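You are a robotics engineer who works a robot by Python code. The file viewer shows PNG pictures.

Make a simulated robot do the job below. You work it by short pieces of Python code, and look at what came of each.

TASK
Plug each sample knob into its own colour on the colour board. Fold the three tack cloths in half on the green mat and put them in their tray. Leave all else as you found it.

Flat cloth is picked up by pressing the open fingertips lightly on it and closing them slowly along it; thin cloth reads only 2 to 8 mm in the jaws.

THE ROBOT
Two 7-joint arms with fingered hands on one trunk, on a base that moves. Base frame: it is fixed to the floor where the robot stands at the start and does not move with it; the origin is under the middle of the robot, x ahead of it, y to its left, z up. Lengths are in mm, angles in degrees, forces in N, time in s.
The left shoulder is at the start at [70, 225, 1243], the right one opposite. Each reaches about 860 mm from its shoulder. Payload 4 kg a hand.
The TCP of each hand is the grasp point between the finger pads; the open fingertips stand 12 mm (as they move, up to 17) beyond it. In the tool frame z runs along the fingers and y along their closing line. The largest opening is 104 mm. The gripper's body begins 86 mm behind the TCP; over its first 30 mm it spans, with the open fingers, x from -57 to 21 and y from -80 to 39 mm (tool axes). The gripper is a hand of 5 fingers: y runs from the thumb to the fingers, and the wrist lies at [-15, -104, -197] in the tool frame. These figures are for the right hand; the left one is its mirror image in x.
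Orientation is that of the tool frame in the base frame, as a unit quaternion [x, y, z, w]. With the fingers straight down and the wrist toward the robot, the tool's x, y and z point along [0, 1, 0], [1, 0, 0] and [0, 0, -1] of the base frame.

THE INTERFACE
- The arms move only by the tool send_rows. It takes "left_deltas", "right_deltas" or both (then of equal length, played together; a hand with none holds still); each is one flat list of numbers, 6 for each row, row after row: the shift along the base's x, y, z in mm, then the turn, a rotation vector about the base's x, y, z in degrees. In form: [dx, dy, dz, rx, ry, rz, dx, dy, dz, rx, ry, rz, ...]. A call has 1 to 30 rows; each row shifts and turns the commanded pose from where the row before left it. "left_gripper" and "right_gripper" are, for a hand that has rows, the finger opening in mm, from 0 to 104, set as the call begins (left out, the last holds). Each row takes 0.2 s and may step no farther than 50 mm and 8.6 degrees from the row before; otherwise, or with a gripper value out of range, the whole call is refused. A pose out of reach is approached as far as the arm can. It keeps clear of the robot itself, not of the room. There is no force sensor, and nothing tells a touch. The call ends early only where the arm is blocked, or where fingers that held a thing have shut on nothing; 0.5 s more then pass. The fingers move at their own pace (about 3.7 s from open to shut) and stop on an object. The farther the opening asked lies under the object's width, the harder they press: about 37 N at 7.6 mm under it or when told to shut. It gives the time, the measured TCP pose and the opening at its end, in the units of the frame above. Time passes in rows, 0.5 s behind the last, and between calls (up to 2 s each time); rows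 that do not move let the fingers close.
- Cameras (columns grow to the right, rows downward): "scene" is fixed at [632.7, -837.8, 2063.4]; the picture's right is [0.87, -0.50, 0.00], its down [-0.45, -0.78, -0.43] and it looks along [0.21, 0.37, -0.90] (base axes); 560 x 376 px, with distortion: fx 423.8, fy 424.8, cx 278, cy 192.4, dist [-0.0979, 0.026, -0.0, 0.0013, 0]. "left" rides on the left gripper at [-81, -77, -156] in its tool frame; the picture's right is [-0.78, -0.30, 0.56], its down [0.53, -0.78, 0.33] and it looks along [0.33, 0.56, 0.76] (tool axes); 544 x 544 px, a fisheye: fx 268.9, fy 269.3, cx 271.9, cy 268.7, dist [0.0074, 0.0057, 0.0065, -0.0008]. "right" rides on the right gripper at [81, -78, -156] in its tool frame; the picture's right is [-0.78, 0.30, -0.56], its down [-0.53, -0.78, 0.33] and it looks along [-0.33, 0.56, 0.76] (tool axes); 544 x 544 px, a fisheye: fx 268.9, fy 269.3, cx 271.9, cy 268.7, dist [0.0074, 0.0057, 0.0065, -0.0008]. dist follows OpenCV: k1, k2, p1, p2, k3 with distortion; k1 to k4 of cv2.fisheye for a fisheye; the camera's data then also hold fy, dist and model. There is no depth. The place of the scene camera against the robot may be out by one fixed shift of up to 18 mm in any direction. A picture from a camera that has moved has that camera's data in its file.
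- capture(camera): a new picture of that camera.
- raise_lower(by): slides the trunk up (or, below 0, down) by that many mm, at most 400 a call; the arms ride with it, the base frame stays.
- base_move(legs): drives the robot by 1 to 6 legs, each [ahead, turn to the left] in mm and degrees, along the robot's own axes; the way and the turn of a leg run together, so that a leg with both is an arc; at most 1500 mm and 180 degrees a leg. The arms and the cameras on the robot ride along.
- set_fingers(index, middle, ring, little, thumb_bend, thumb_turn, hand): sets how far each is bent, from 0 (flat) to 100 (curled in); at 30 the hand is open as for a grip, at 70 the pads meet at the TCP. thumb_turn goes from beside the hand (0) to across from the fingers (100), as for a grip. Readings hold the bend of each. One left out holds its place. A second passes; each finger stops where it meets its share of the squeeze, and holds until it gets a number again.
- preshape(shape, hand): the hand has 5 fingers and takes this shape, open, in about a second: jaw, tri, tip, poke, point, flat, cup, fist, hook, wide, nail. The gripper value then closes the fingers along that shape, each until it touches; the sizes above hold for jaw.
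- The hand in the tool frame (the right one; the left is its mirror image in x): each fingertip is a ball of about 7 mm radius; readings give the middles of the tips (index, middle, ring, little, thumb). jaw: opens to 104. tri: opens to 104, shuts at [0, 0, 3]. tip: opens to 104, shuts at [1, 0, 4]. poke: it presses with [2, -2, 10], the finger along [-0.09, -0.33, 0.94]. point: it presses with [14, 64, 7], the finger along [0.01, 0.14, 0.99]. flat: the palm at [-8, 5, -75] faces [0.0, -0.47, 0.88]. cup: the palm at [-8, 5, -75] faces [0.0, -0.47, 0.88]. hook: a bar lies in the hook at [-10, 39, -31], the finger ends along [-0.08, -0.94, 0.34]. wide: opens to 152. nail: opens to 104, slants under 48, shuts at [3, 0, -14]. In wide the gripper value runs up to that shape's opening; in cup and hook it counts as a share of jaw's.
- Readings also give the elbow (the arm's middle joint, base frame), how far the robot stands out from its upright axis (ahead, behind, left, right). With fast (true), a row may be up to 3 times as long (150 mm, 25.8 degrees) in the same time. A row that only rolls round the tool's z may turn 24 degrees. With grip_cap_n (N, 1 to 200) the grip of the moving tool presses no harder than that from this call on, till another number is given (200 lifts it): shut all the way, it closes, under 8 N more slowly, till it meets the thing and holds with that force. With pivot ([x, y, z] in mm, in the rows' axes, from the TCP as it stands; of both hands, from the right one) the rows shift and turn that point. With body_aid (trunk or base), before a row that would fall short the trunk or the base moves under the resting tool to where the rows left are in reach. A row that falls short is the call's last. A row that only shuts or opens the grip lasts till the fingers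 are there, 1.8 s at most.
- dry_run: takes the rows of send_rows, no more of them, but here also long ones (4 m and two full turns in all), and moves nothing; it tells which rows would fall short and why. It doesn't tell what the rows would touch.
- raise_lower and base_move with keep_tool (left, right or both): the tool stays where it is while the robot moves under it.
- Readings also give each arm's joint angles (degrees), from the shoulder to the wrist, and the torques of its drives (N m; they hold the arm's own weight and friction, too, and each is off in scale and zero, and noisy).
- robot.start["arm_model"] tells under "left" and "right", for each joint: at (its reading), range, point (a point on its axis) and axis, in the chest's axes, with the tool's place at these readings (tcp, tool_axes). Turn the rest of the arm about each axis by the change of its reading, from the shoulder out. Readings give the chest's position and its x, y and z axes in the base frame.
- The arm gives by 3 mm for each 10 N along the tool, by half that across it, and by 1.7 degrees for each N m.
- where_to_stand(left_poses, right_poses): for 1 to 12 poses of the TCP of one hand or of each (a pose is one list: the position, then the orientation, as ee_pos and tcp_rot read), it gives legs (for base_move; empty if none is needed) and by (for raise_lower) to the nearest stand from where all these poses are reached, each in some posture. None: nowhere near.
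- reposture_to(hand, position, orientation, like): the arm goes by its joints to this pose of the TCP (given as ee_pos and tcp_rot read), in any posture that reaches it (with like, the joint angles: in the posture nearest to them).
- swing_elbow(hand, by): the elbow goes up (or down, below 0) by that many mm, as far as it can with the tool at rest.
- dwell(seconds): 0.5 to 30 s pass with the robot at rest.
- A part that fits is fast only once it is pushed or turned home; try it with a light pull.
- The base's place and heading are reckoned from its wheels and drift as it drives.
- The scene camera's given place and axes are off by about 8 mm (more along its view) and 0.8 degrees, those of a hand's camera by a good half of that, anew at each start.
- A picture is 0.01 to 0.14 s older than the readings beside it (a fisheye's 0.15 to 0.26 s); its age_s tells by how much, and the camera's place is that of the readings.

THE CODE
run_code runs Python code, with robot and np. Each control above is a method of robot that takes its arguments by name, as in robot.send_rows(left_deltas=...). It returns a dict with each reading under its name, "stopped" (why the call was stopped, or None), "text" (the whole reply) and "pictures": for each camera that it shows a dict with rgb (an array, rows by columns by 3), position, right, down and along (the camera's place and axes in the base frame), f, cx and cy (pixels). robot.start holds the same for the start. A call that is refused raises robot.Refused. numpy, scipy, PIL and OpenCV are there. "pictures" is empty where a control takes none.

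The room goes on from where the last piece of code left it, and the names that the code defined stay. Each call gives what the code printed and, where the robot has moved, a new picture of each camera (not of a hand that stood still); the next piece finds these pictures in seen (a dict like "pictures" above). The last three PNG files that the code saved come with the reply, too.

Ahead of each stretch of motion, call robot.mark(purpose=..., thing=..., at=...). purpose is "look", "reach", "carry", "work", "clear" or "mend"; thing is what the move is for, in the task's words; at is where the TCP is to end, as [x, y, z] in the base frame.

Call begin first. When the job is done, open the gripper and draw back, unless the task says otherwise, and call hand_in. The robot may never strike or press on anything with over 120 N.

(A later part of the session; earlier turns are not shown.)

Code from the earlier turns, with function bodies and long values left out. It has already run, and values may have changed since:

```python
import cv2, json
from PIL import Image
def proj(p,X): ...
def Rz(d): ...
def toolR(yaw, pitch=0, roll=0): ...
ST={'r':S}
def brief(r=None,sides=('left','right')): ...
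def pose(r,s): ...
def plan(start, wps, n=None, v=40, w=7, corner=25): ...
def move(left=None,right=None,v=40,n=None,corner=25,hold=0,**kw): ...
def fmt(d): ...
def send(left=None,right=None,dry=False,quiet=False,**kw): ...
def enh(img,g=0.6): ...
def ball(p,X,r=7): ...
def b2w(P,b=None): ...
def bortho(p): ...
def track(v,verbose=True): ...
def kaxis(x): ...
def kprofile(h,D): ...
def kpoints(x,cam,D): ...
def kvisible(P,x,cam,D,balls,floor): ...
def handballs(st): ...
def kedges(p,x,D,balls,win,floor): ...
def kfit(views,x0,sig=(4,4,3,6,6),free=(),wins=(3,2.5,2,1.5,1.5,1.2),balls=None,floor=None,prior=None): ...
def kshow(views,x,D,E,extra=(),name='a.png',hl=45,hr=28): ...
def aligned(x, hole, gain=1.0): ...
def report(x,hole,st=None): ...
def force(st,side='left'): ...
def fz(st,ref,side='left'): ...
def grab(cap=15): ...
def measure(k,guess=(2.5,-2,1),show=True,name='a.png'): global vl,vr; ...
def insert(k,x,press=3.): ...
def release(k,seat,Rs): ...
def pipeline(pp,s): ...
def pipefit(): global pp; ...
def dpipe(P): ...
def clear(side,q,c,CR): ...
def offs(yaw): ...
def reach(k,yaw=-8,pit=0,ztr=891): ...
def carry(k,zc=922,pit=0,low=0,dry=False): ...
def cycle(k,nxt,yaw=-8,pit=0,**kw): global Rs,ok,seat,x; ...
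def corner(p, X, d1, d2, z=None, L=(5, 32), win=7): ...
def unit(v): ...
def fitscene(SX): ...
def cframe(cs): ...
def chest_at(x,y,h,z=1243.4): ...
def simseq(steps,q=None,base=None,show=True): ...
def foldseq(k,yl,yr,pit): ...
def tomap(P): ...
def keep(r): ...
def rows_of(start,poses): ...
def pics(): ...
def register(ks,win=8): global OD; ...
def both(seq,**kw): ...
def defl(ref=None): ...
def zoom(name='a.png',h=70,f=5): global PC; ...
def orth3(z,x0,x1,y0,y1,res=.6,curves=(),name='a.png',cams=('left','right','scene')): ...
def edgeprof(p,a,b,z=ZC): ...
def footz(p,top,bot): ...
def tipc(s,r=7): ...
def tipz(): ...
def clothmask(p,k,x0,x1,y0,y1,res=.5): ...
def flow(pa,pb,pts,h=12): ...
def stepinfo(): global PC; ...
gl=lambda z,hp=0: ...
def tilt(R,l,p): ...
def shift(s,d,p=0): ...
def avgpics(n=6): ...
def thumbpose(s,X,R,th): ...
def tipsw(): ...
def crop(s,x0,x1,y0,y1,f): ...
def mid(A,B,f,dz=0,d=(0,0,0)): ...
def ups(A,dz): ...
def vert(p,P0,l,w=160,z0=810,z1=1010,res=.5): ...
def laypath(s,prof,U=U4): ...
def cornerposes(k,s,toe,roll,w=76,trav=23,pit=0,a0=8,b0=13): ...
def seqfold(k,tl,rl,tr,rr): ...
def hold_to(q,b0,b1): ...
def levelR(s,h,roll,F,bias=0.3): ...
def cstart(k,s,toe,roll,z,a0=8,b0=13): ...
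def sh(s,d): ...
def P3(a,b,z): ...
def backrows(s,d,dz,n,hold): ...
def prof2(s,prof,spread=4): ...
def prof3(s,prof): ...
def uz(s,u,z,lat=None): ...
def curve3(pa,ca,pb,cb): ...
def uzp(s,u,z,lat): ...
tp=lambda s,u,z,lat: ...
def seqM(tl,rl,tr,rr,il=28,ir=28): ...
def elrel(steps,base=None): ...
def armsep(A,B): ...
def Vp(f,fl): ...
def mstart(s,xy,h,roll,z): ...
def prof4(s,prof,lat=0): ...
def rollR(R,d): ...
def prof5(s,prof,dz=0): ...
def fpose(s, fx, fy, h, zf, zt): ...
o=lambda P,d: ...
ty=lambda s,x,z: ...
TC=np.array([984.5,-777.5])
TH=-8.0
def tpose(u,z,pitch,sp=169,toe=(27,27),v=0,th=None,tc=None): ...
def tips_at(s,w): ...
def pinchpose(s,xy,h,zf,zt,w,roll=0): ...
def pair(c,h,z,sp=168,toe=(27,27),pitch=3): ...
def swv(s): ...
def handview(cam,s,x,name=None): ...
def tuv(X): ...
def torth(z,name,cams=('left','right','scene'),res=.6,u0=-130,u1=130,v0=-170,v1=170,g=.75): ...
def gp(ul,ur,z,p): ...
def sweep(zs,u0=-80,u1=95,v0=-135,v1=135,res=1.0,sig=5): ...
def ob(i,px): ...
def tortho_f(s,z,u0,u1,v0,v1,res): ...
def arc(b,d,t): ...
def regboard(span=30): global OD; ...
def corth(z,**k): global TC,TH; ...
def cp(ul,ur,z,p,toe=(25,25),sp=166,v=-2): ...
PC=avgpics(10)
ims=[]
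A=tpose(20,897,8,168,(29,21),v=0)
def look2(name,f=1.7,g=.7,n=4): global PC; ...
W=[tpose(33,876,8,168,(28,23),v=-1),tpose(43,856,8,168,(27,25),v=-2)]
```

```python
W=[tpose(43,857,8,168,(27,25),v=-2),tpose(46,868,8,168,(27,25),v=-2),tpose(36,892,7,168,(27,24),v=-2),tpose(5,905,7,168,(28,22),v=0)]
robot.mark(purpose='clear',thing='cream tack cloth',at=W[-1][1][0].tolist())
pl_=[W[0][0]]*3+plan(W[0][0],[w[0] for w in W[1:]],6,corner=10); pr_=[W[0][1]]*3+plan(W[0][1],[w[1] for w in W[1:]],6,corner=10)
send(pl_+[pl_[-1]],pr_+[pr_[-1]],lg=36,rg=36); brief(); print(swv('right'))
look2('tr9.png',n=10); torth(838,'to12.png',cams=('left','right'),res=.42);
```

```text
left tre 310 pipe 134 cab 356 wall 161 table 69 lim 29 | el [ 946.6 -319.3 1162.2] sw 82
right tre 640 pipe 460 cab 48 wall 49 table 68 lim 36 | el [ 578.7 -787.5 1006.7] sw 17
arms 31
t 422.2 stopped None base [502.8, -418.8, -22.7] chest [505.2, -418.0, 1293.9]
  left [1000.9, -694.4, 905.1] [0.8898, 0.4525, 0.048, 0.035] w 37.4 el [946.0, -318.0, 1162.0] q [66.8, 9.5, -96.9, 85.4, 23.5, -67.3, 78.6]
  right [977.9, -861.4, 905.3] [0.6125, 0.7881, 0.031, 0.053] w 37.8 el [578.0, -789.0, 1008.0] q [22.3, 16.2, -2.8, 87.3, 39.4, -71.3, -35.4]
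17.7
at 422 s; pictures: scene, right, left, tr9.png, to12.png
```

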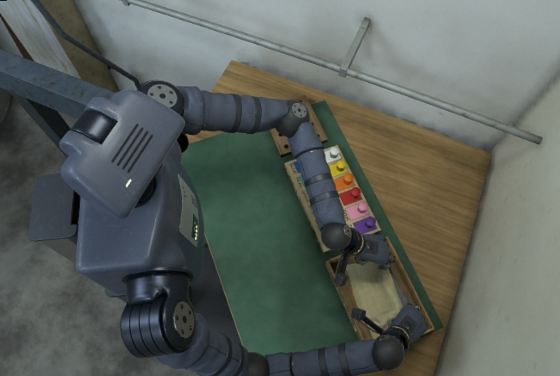

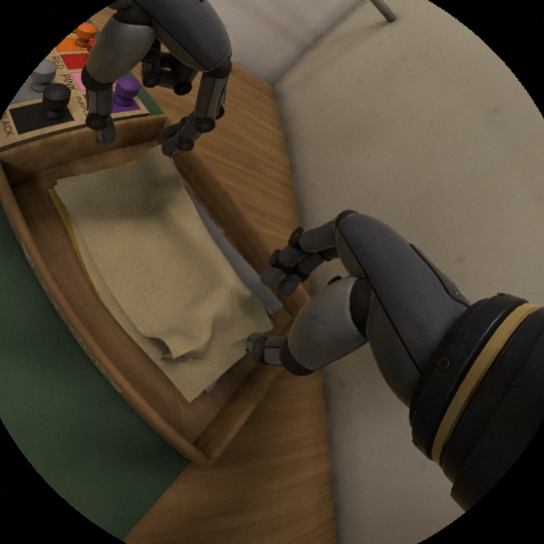

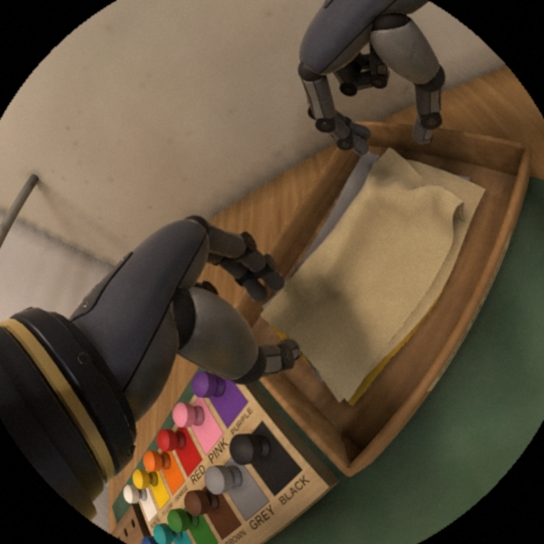

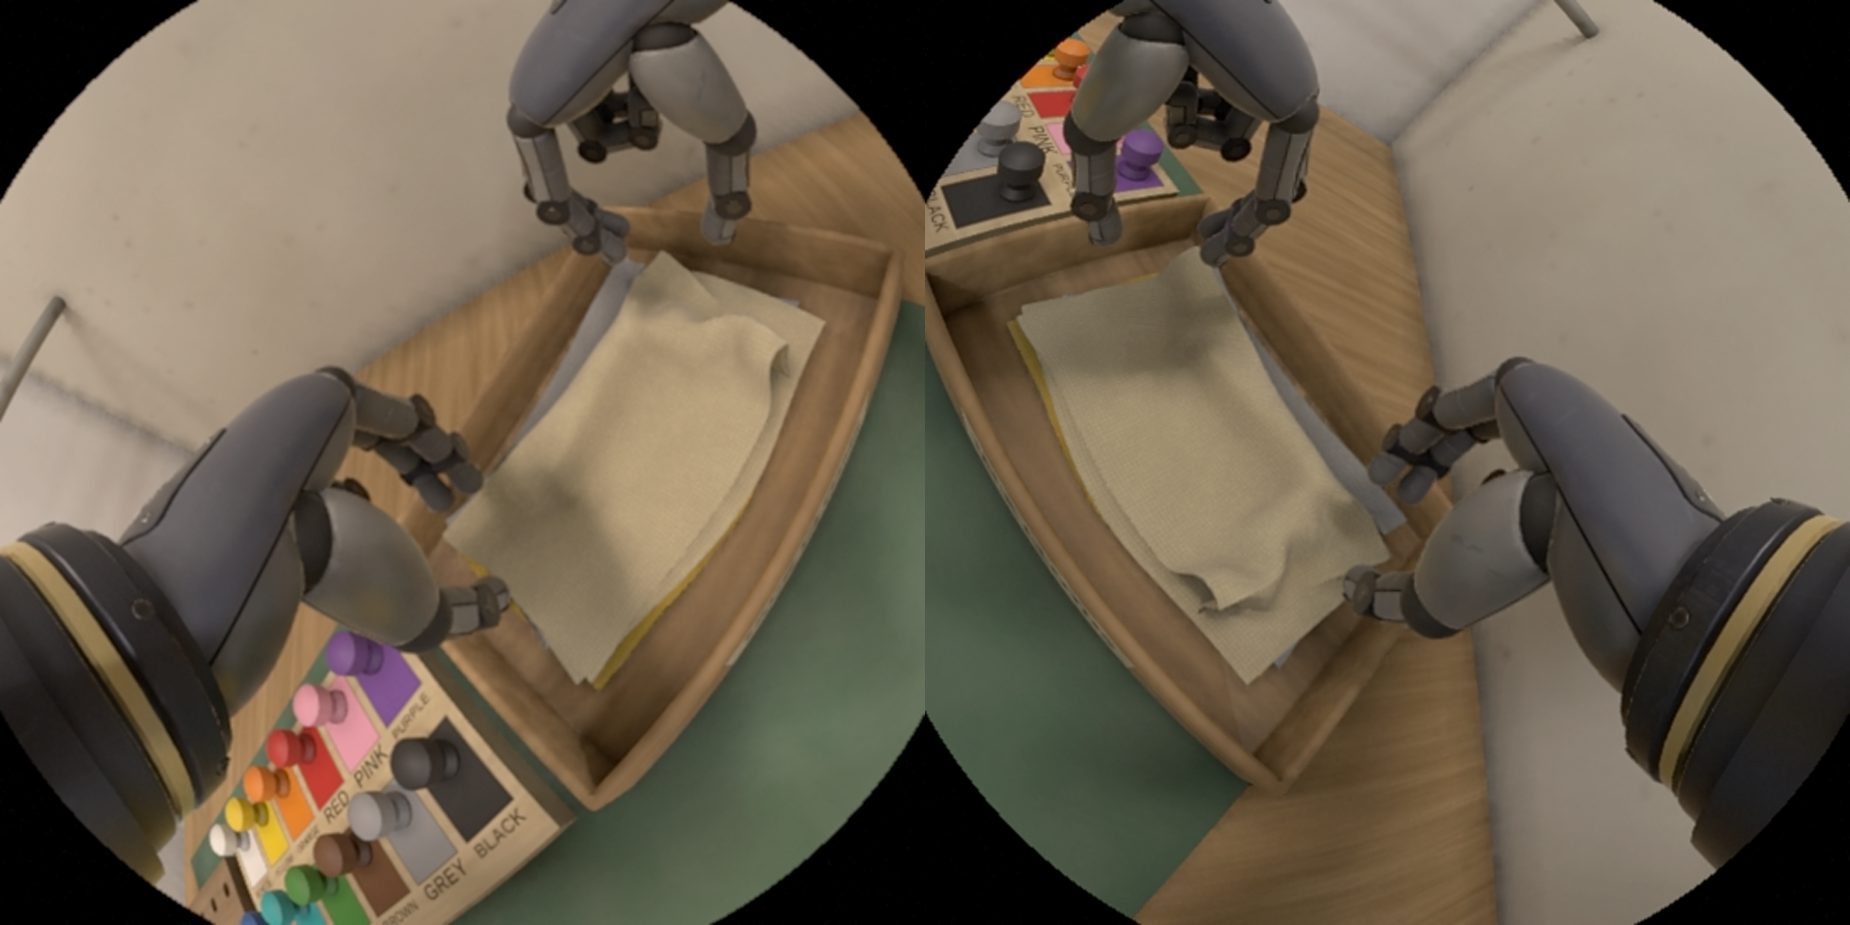

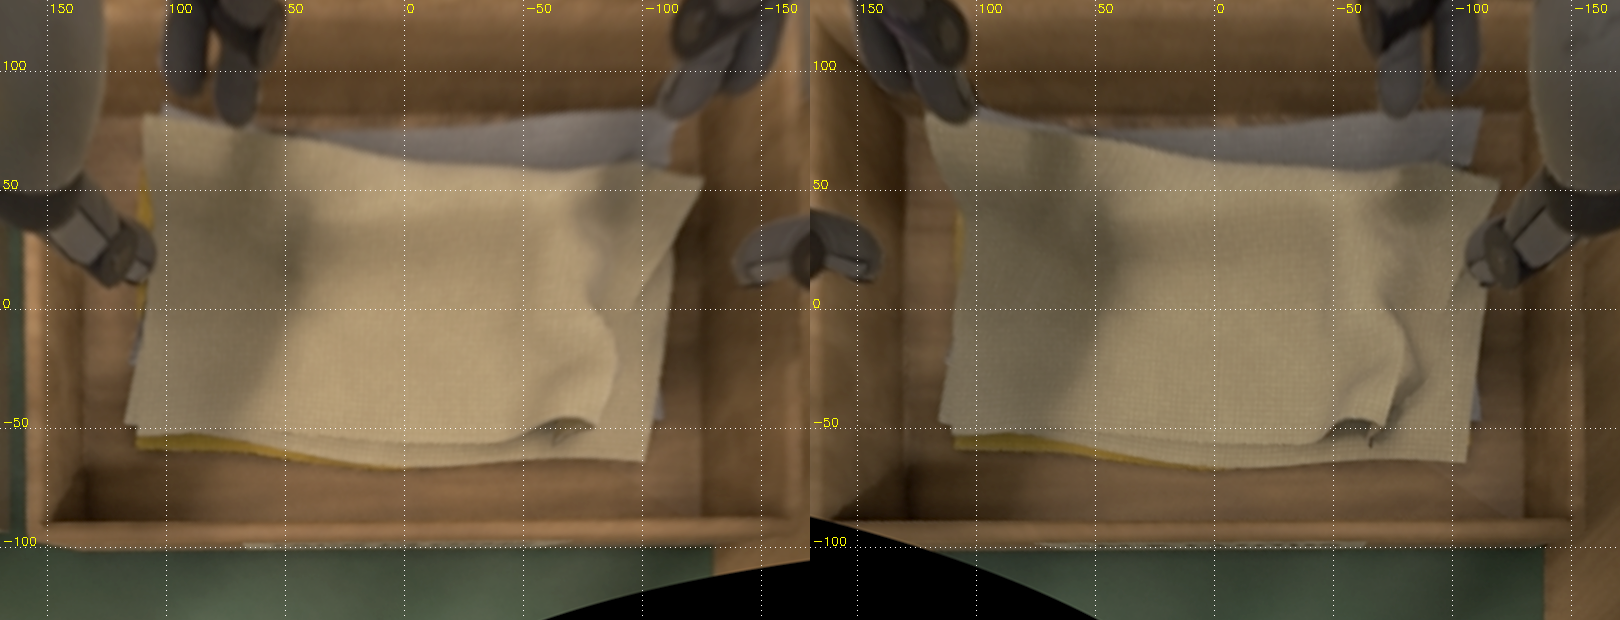

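```python
PC=avgpics(14); ims=[]; org={}
for i,(cam,c) in enumerate((('left',(745,325)),('right',(1265-925,590)))):
    x,y=int(c[0]/1.7),int(c[1]/1.7); a=PC[cam]['f32'][y-55:y+55,x-55:x+55]; a=np.clip(((a-a.min())/(a.max()-a.min()))**1.3*255,0,255).astype(np.uint8); ims.append(cv2.resize(a,None,fx=8,fy=8,interpolation=cv2.INTER_CUBIC)); org[i]=(cam,np.array([x-55,y-55]),np.array([880*i,0]))
Image.fromarray(np.hstack(ims)).save('cz2.png')
u,v,Hh,Sc=sweep(np.arange(824,880,1.),sig=4)
print('   ',v[15:-10:10].astype(int))
for i in range(10,len(u)-15,10): print(f'{int(u[i]):4d}',np.where(Sc[i,15:-10:10]>.7,Hh[i,15:-10:10]-826,-9).astype(int))
for s in('left','right'): print(s,tuv(PC[s]['position']))
```

```text
[ 120  110  100   90   80   70   60   50   40   30   20   10    0  -10  -20  -30  -40  -50  -60  -70  -80  -90 -100 -110 -120]
  85 [-9 -9  3  4 11 15  7 11 27 30 11 18 18 19 17 14 14 12 16  2 -9  5  6  6 -9]
  75 [-9 -9  6 10 15 25  9  1 33 36 37 22  9  4  3  4 24 15 19  5  5 13 13 -9 -9]
  65 [-9 -9 13 14 18  7 13 14 11 14 17 18 15 13 13 13 15 20 23 12 15 24 19 -9 -9]
  55 [12 -9 27 20 25 14 17 19 21 20 19 20 19 19 21 22 20 19 17 16 20 20 21 19 -9]
  45 [-9 -9 32 29 35 17 19 22 27 26 25 24 21 23 25 32 25 20 21 20 21 13 15 21 -9]
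  35 [-9 -9 12 47  9 19 24 22 23 24 28 29 29 30 33 33 30 28 26 24 22 18 21 21 53]
  25 [-9 -9 17 16 53 24 11  4 24 25 32 41 40 39 45 41 40 33 27 31 28 23 23 -9 -9]
  15 [-9 -9 16 20 -9 53 16  9  8  7 47 51 52 53 53 52 53 28 29 24 -9 27 26 -9 -9]
   5 [-9 -9 13 -9 -9 11 11 11 10  7  8 44 45 48 52 47 -9 21 29 26 19 31  9  6  6]
  -5 [10 13 14 10 11 12  9 11 12  9 18 24 53 53  5 -9 -9 17 28 27 24 -9  9  7  7]
 -15 [ 8 11 12 10 10  9  9  9  9  7 31 37  7  7  7  7  7 -9 29 28 28 -9  9  7  7]
 -25 [ 9 10 10  9  8  8  8  9  8  8  8  8 -9  8  8  7  8 -9 20 30 28 -9  8  6  6]
 -35 [ 9  9  9  7  8 10  9  9  9  9  9  8 -9 -9  8  8 -1 20 21 32 -9 -9  7  5  4]
 -45 [ 8  8  9  9 -2  4  8  9  9  9  8  8  8  8  8  8 19 26 32 33 -9 -9  4  4  4]
 -55 [ 5  5  8 14 -1  6  5  4  5  4  3  4  5  8 -2 -2 -2 25 35 -2 -2  8  3  2  3]
left [[-117.9   51.1 1045.5]]
right [[-119.6  -41.7 1046.4]]
at 422 s; pictures: cz2.png
```

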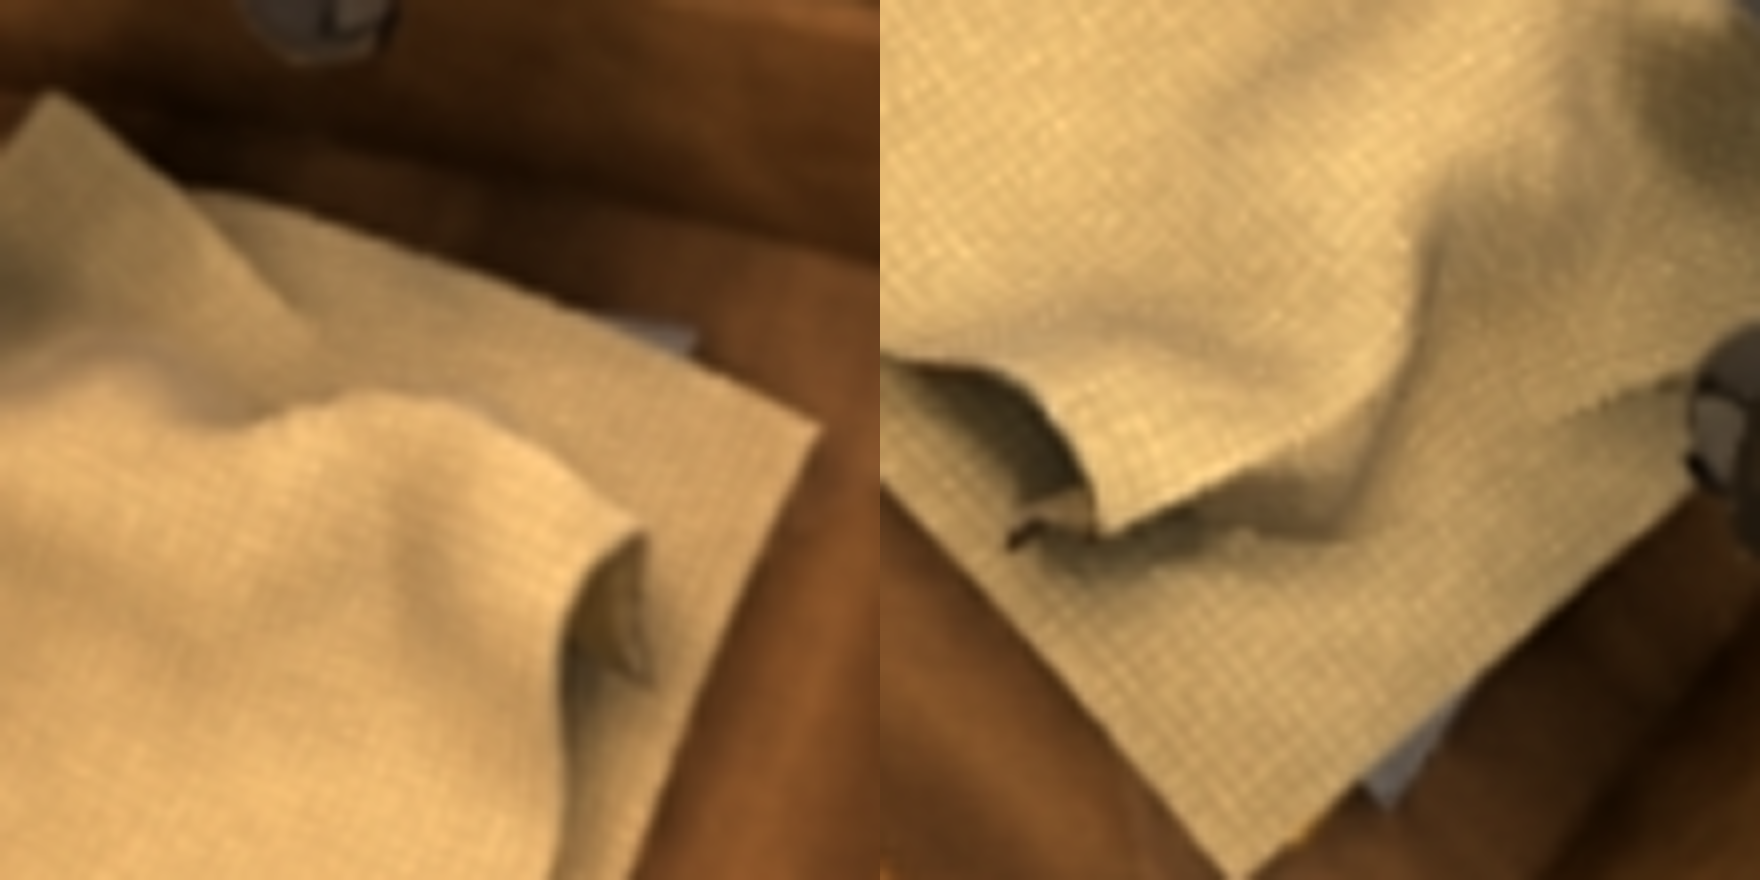

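```python
def T2W(u,v,z): return np.r_[TC+Rz(TH)[:2,:2]@[u,v],z]
RT=toolR(TH+8,25); th=np.array([0,-35.5,2.6])
def tp(u,v,z): return thumbpose('right',T2W(u,v,z),RT,th)
LA=(T2W(-5,135,935),tilt(toolR(TH-30),Rz(TH)[:2,1],8))
robot.mark(purpose='mend',thing='cream tack cloth (smooth its curled corner)',at=tp(-47,-88,857)[0].tolist())
move([LA],[tp(-45,-92,885),tp(-47,-89,857)],v=16,corner=10,hold=1,rg=56); brief(); print(swv('right'))
def tt(s='right'):
    t,R=pose(ST['r'],s); print(tuv(np.array([t+R@np.array(f) for f in ST['r'][s+'_fingertips']]))[[0,1,4]].tolist(),ST['r'][s+'_fingertips'][4])
def cz(name,u=-45,v=-70,z=842,h=55,f=8,n=5):
    global PC
    PC=avgpics(n); ims=[]
    for cam in('left','right'):
        x,y=np.clip(proj(PC[cam],T2W(u,v,z))[0].round().astype(int),h,544-h); a=PC[cam]['f32'][y-h:y+h,x-h:x+h]; a=np.clip(((a-a.min())/(a.max()-a.min()))**1.0*255,0,255).astype(np.uint8); ims.append(cv2.resize(a,None,fx=f,fy=f,interpolation=cv2.INTER_CUBIC))
    Image.fromarray(np.hstack(ims)).save(name)
tt(); cz('cz3.png',h=70,f=6)
```

```text
left tre 310 pipe 89 cab 359 wall 194 table 119 lim 33 | el [ 963.9 -265.6 1179.3] sw 84
right tre 620 pipe 479 cab 41 wall 77 table 82 lim 33 | el [ 507.4 -727.2  972.7] sw 12
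arms 36
t 424.0 stopped None base [502.8, -418.8, -22.7] chest [504.9, -417.9, 1294.1]
  left [998.0, -642.5, 935.6] [0.8958, 0.4385, 0.06, 0.04] w 37.4 el [964.0, -266.0, 1181.0] q [69.7, 19.2, -97.6, 99.9, 23.3, -70.8, 79.1]
  right [955.9, -858.3, 874.2] [0.6889, 0.6916, 0.1541, 0.153] w 54.4 el [499.0, -740.0, 976.0] q [4.9, 13.0, 3.6, 94.1, 45.0, -44.8, -36.3]
16.0
[[14.8, -70.2, 885.0], [16.9, -87.8, 885.9], [-47.7, -88.1, 855.6]] [0.3, -35.9, 3.7]
at 424 s; pictures: scene, right, left, cz3.png
```

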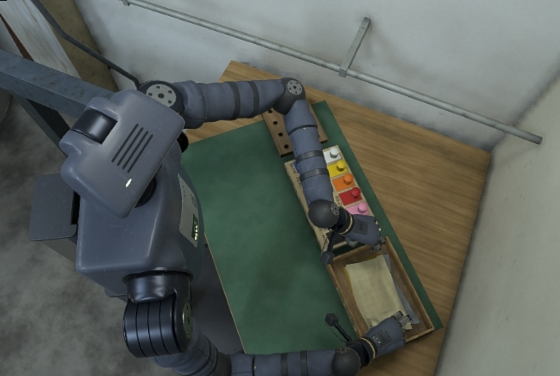

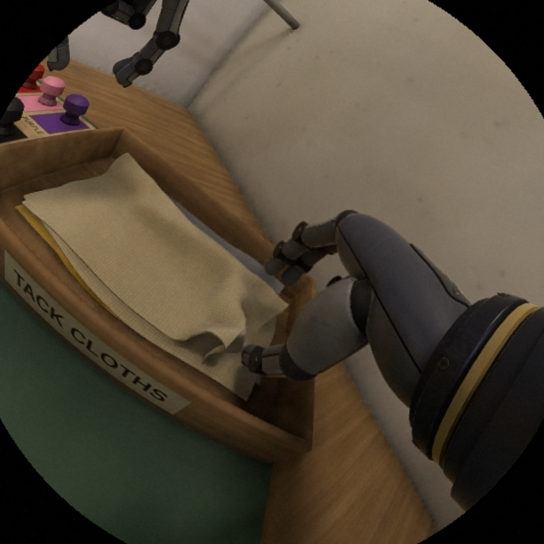

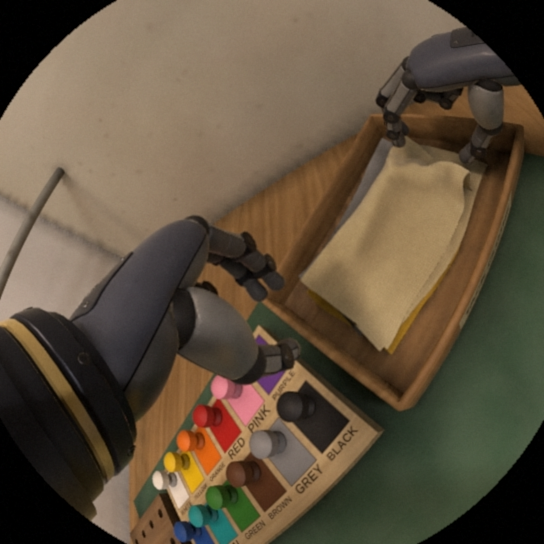

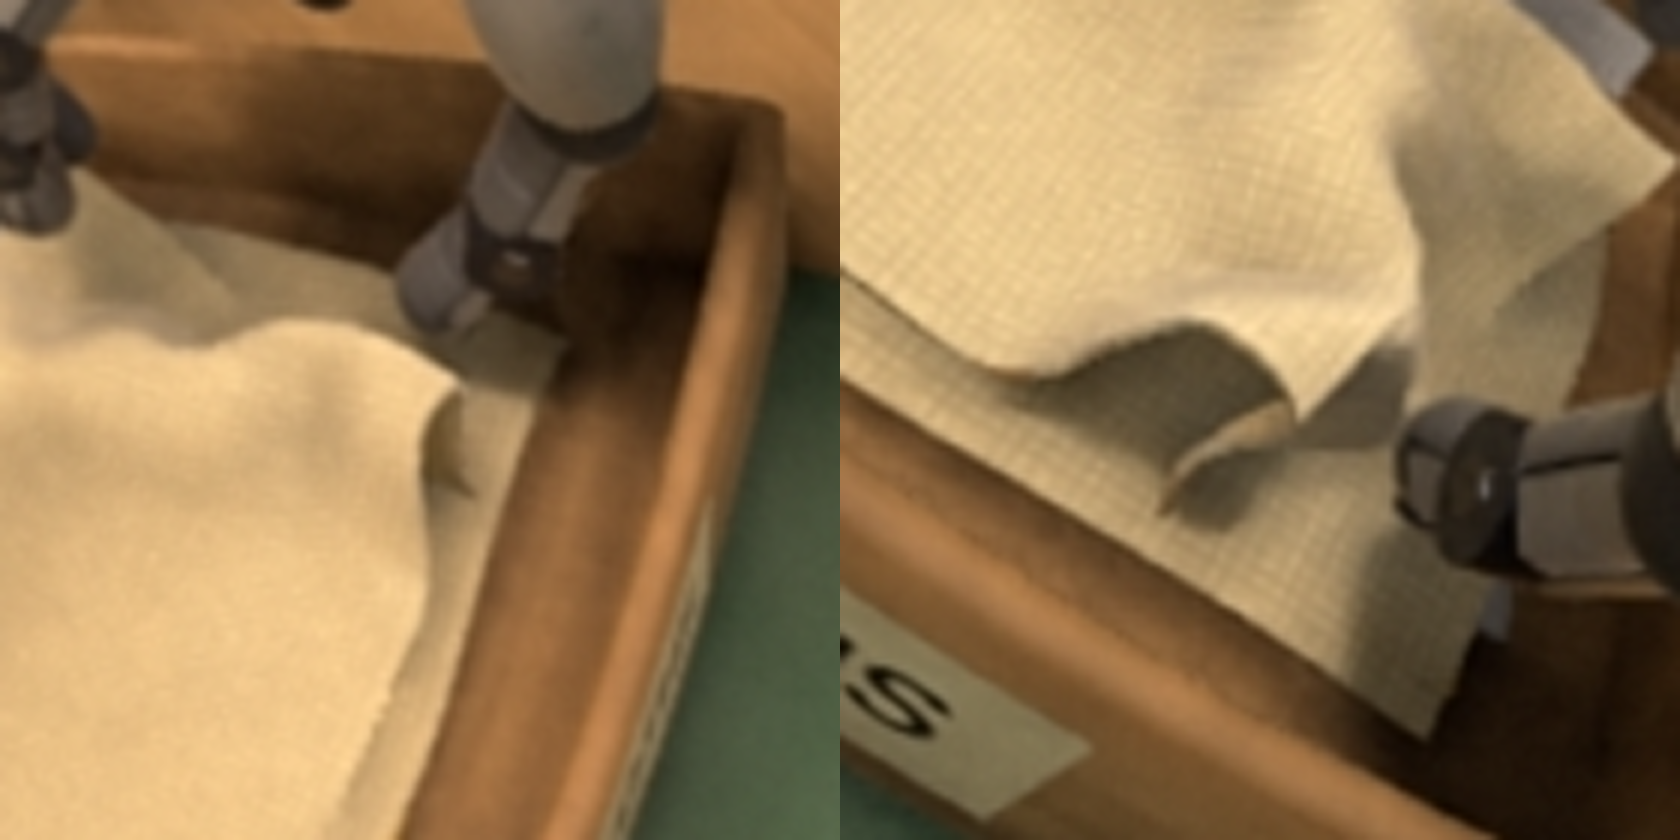

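```python
move(None,[tp(-47,-72,858),tp(-47,-60,856)],n=5,corner=5,hold=1,quiet=True); tt(); cz('cz4.png',v=-55,h=70,f=6)
```

```text
[[14.8, -41.7, 884.8], [16.9, -59.3, 885.7], [-47.7, -59.6, 855.4]] [0.3, -35.9, 3.7]
at 426 s; pictures: scene, right, cz4.png
```

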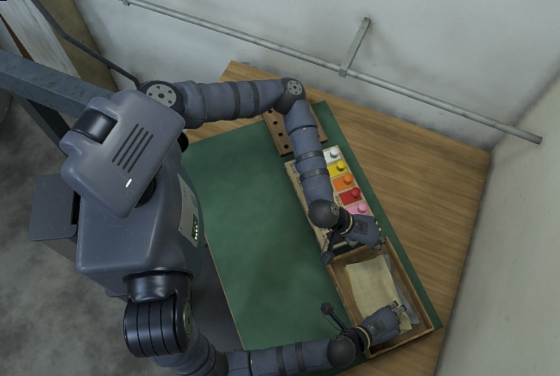

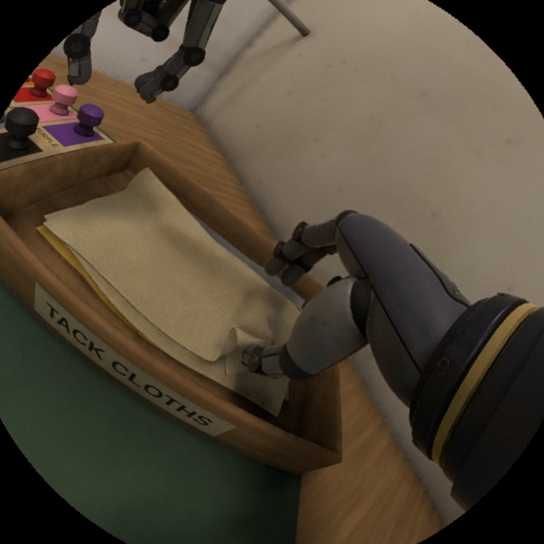

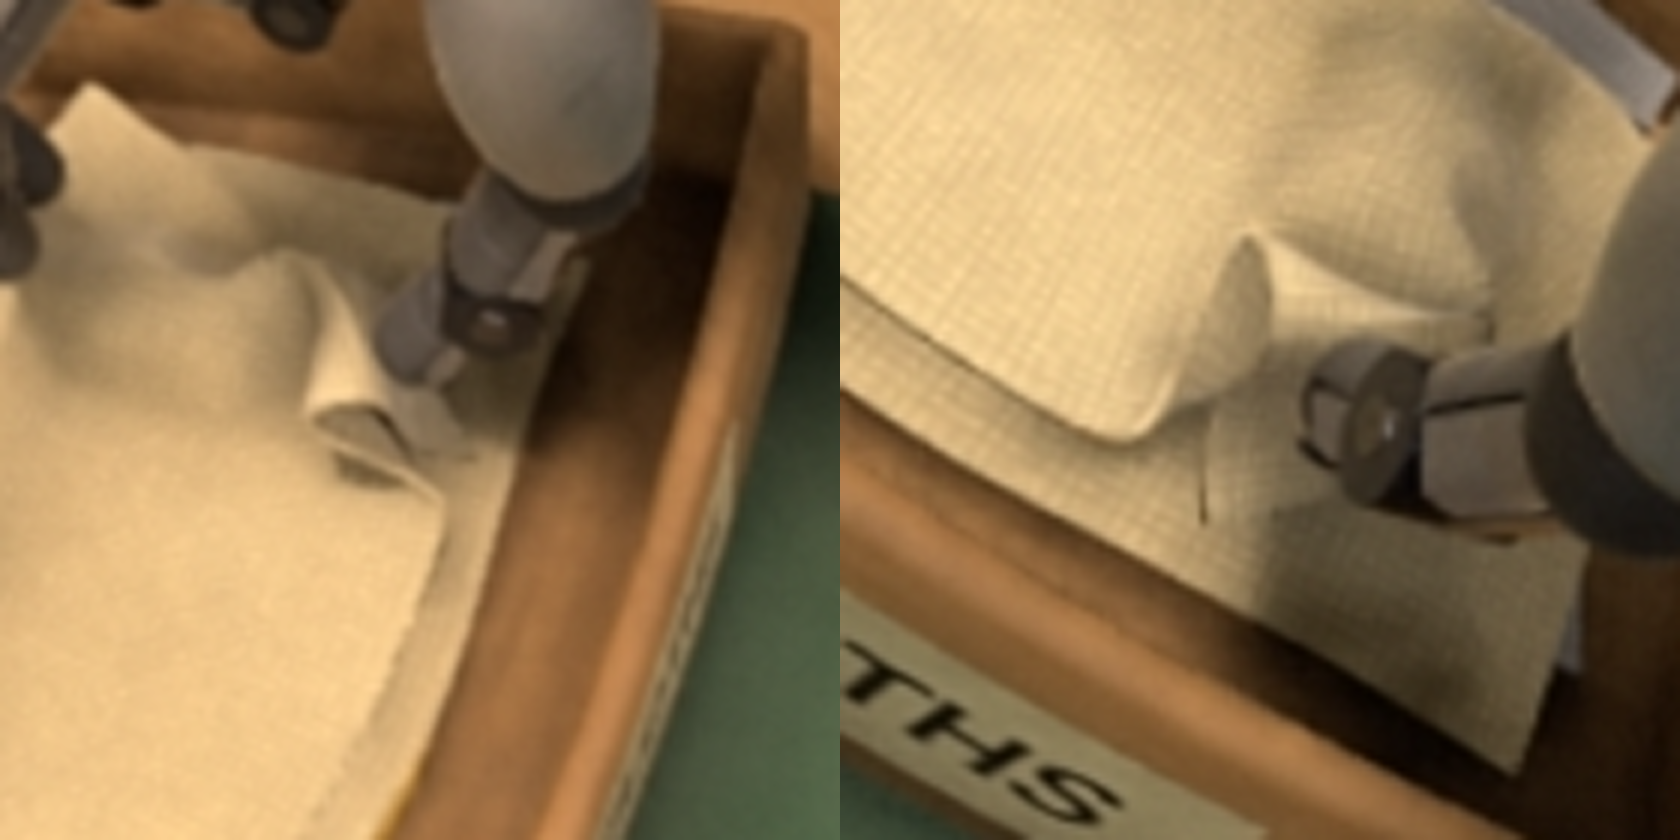

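```python
move(None,[tp(-41,-62,848),tp(-40,-63,842.2)],n=3,corner=3,hold=1,quiet=True); tt()
move(None,[tp(-43,-79,842.2)],n=4,hold=1,quiet=True); tt(); cz('cz5.png',v=-65,h=70,f=6)
```

```text
[[22.6, -44.1, 871.3], [24.7, -61.6, 872.2], [-39.9, -62.0, 841.9]] [0.3, -35.9, 3.7]
[[19.2, -60.4, 871.3], [21.3, -78.0, 872.2], [-43.3, -78.1, 841.9]] [0.3, -35.9, 3.7]
at 428 s; pictures: scene, right, cz5.png
```

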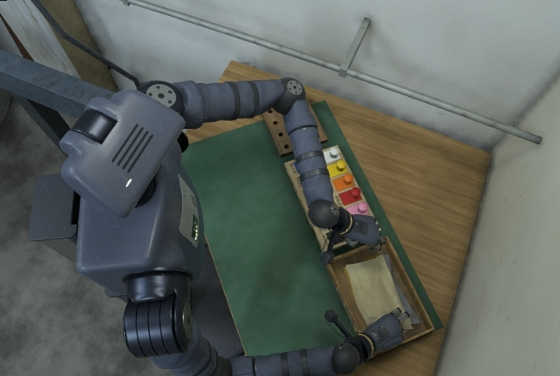

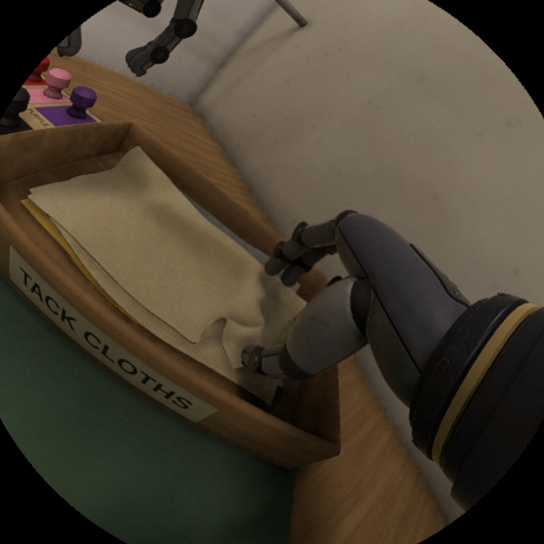

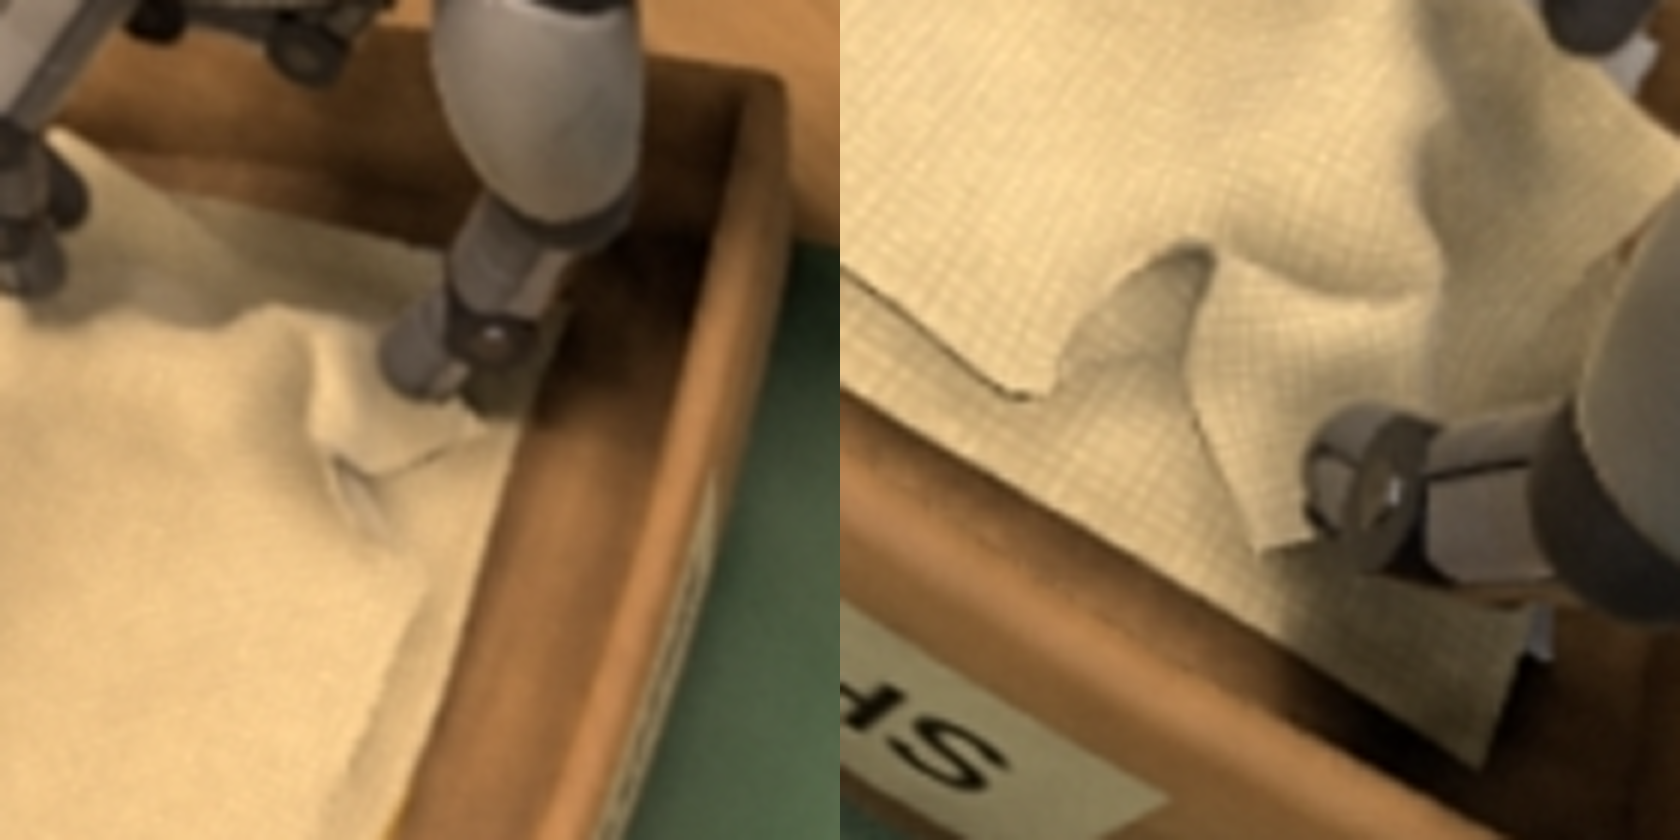

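```python
move(None,[tp(-48,-100,841.4)],n=5,hold=1,quiet=True); tt(); cz('cz6.png',v=-75,h=70,f=6); torth(835,'to13.png',cams=('left','right'),res=.42);
```

```text
[[13.8, -82.0, 869.9], [15.9, -99.5, 870.8], [-48.8, -99.6, 840.5]] [0.3, -35.9, 3.7]
at 429 s; pictures: scene, right, cz6.png, to13.png
```

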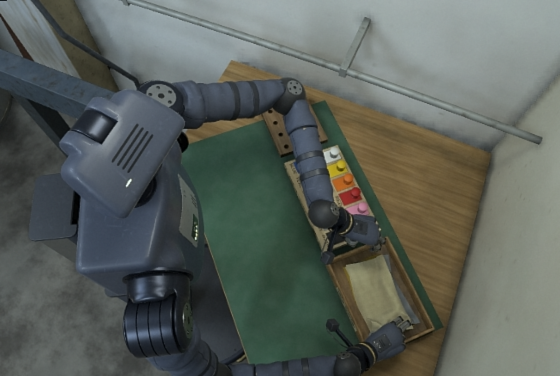

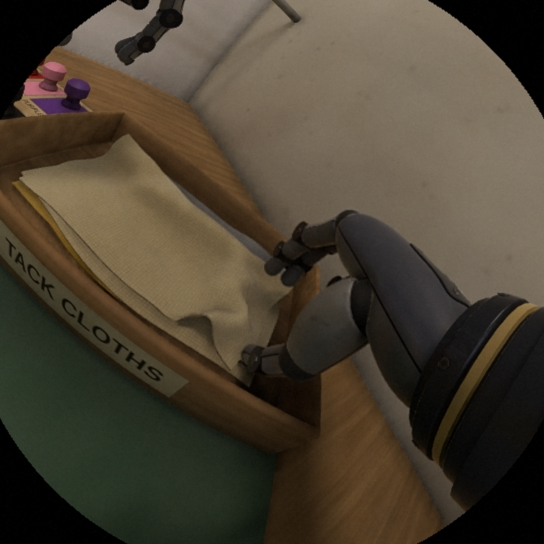

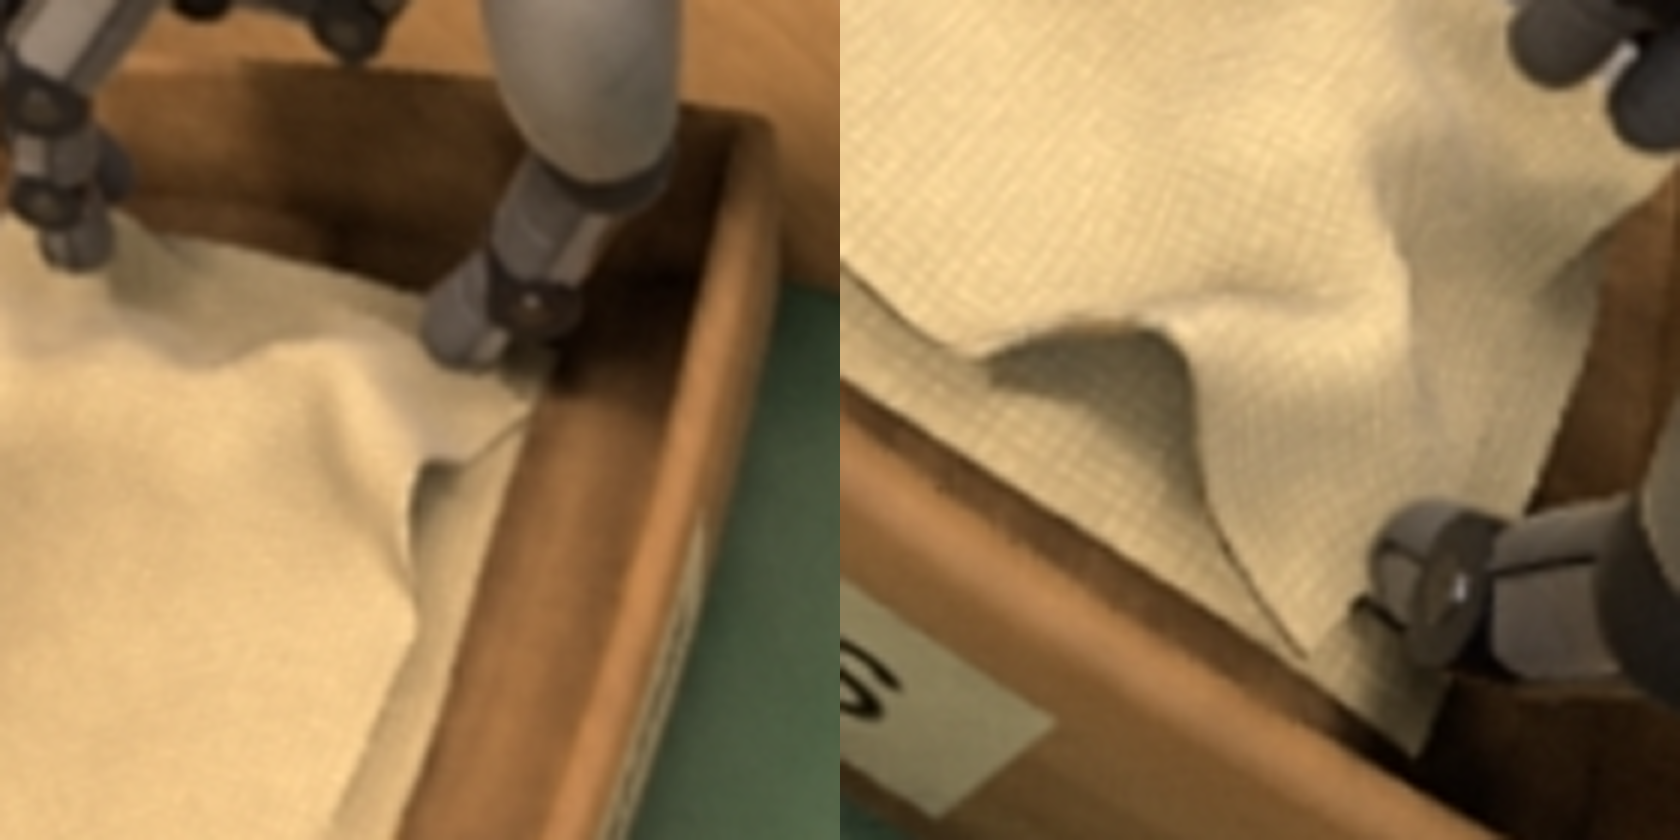

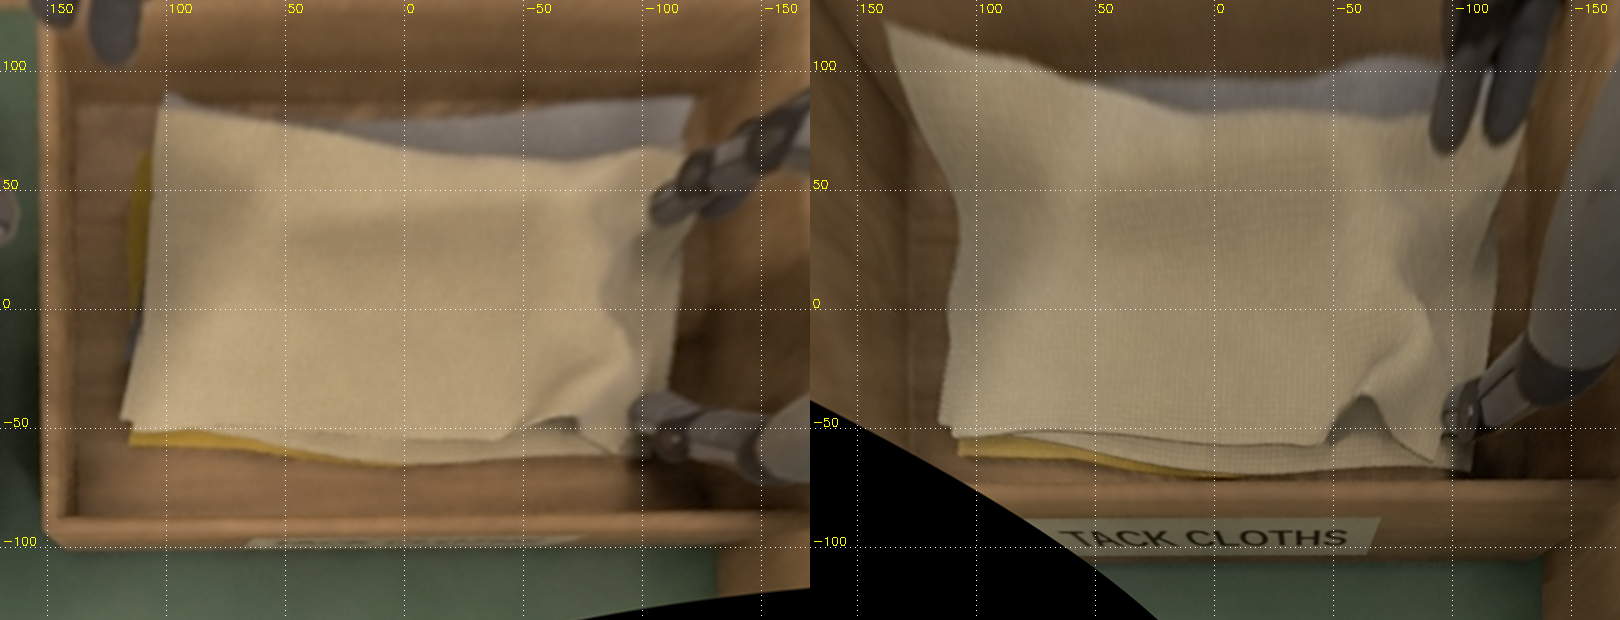

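```python
move(None,[tp(-48,-100,850),tp(-48,-97,862)],n=3,hold=2,quiet=True); tt(); cz('cz7.png',v=-75,h=70,f=6); torth(835,'to14.png',cams=('left','right'),res=.42);
```

```text
[[14.3, -78.9, 891.1], [16.4, -96.4, 892.0], [-48.2, -96.8, 861.7]] [0.3, -35.9, 3.7]
at 430 s; pictures: scene, right, cz7.png, to14.png
```

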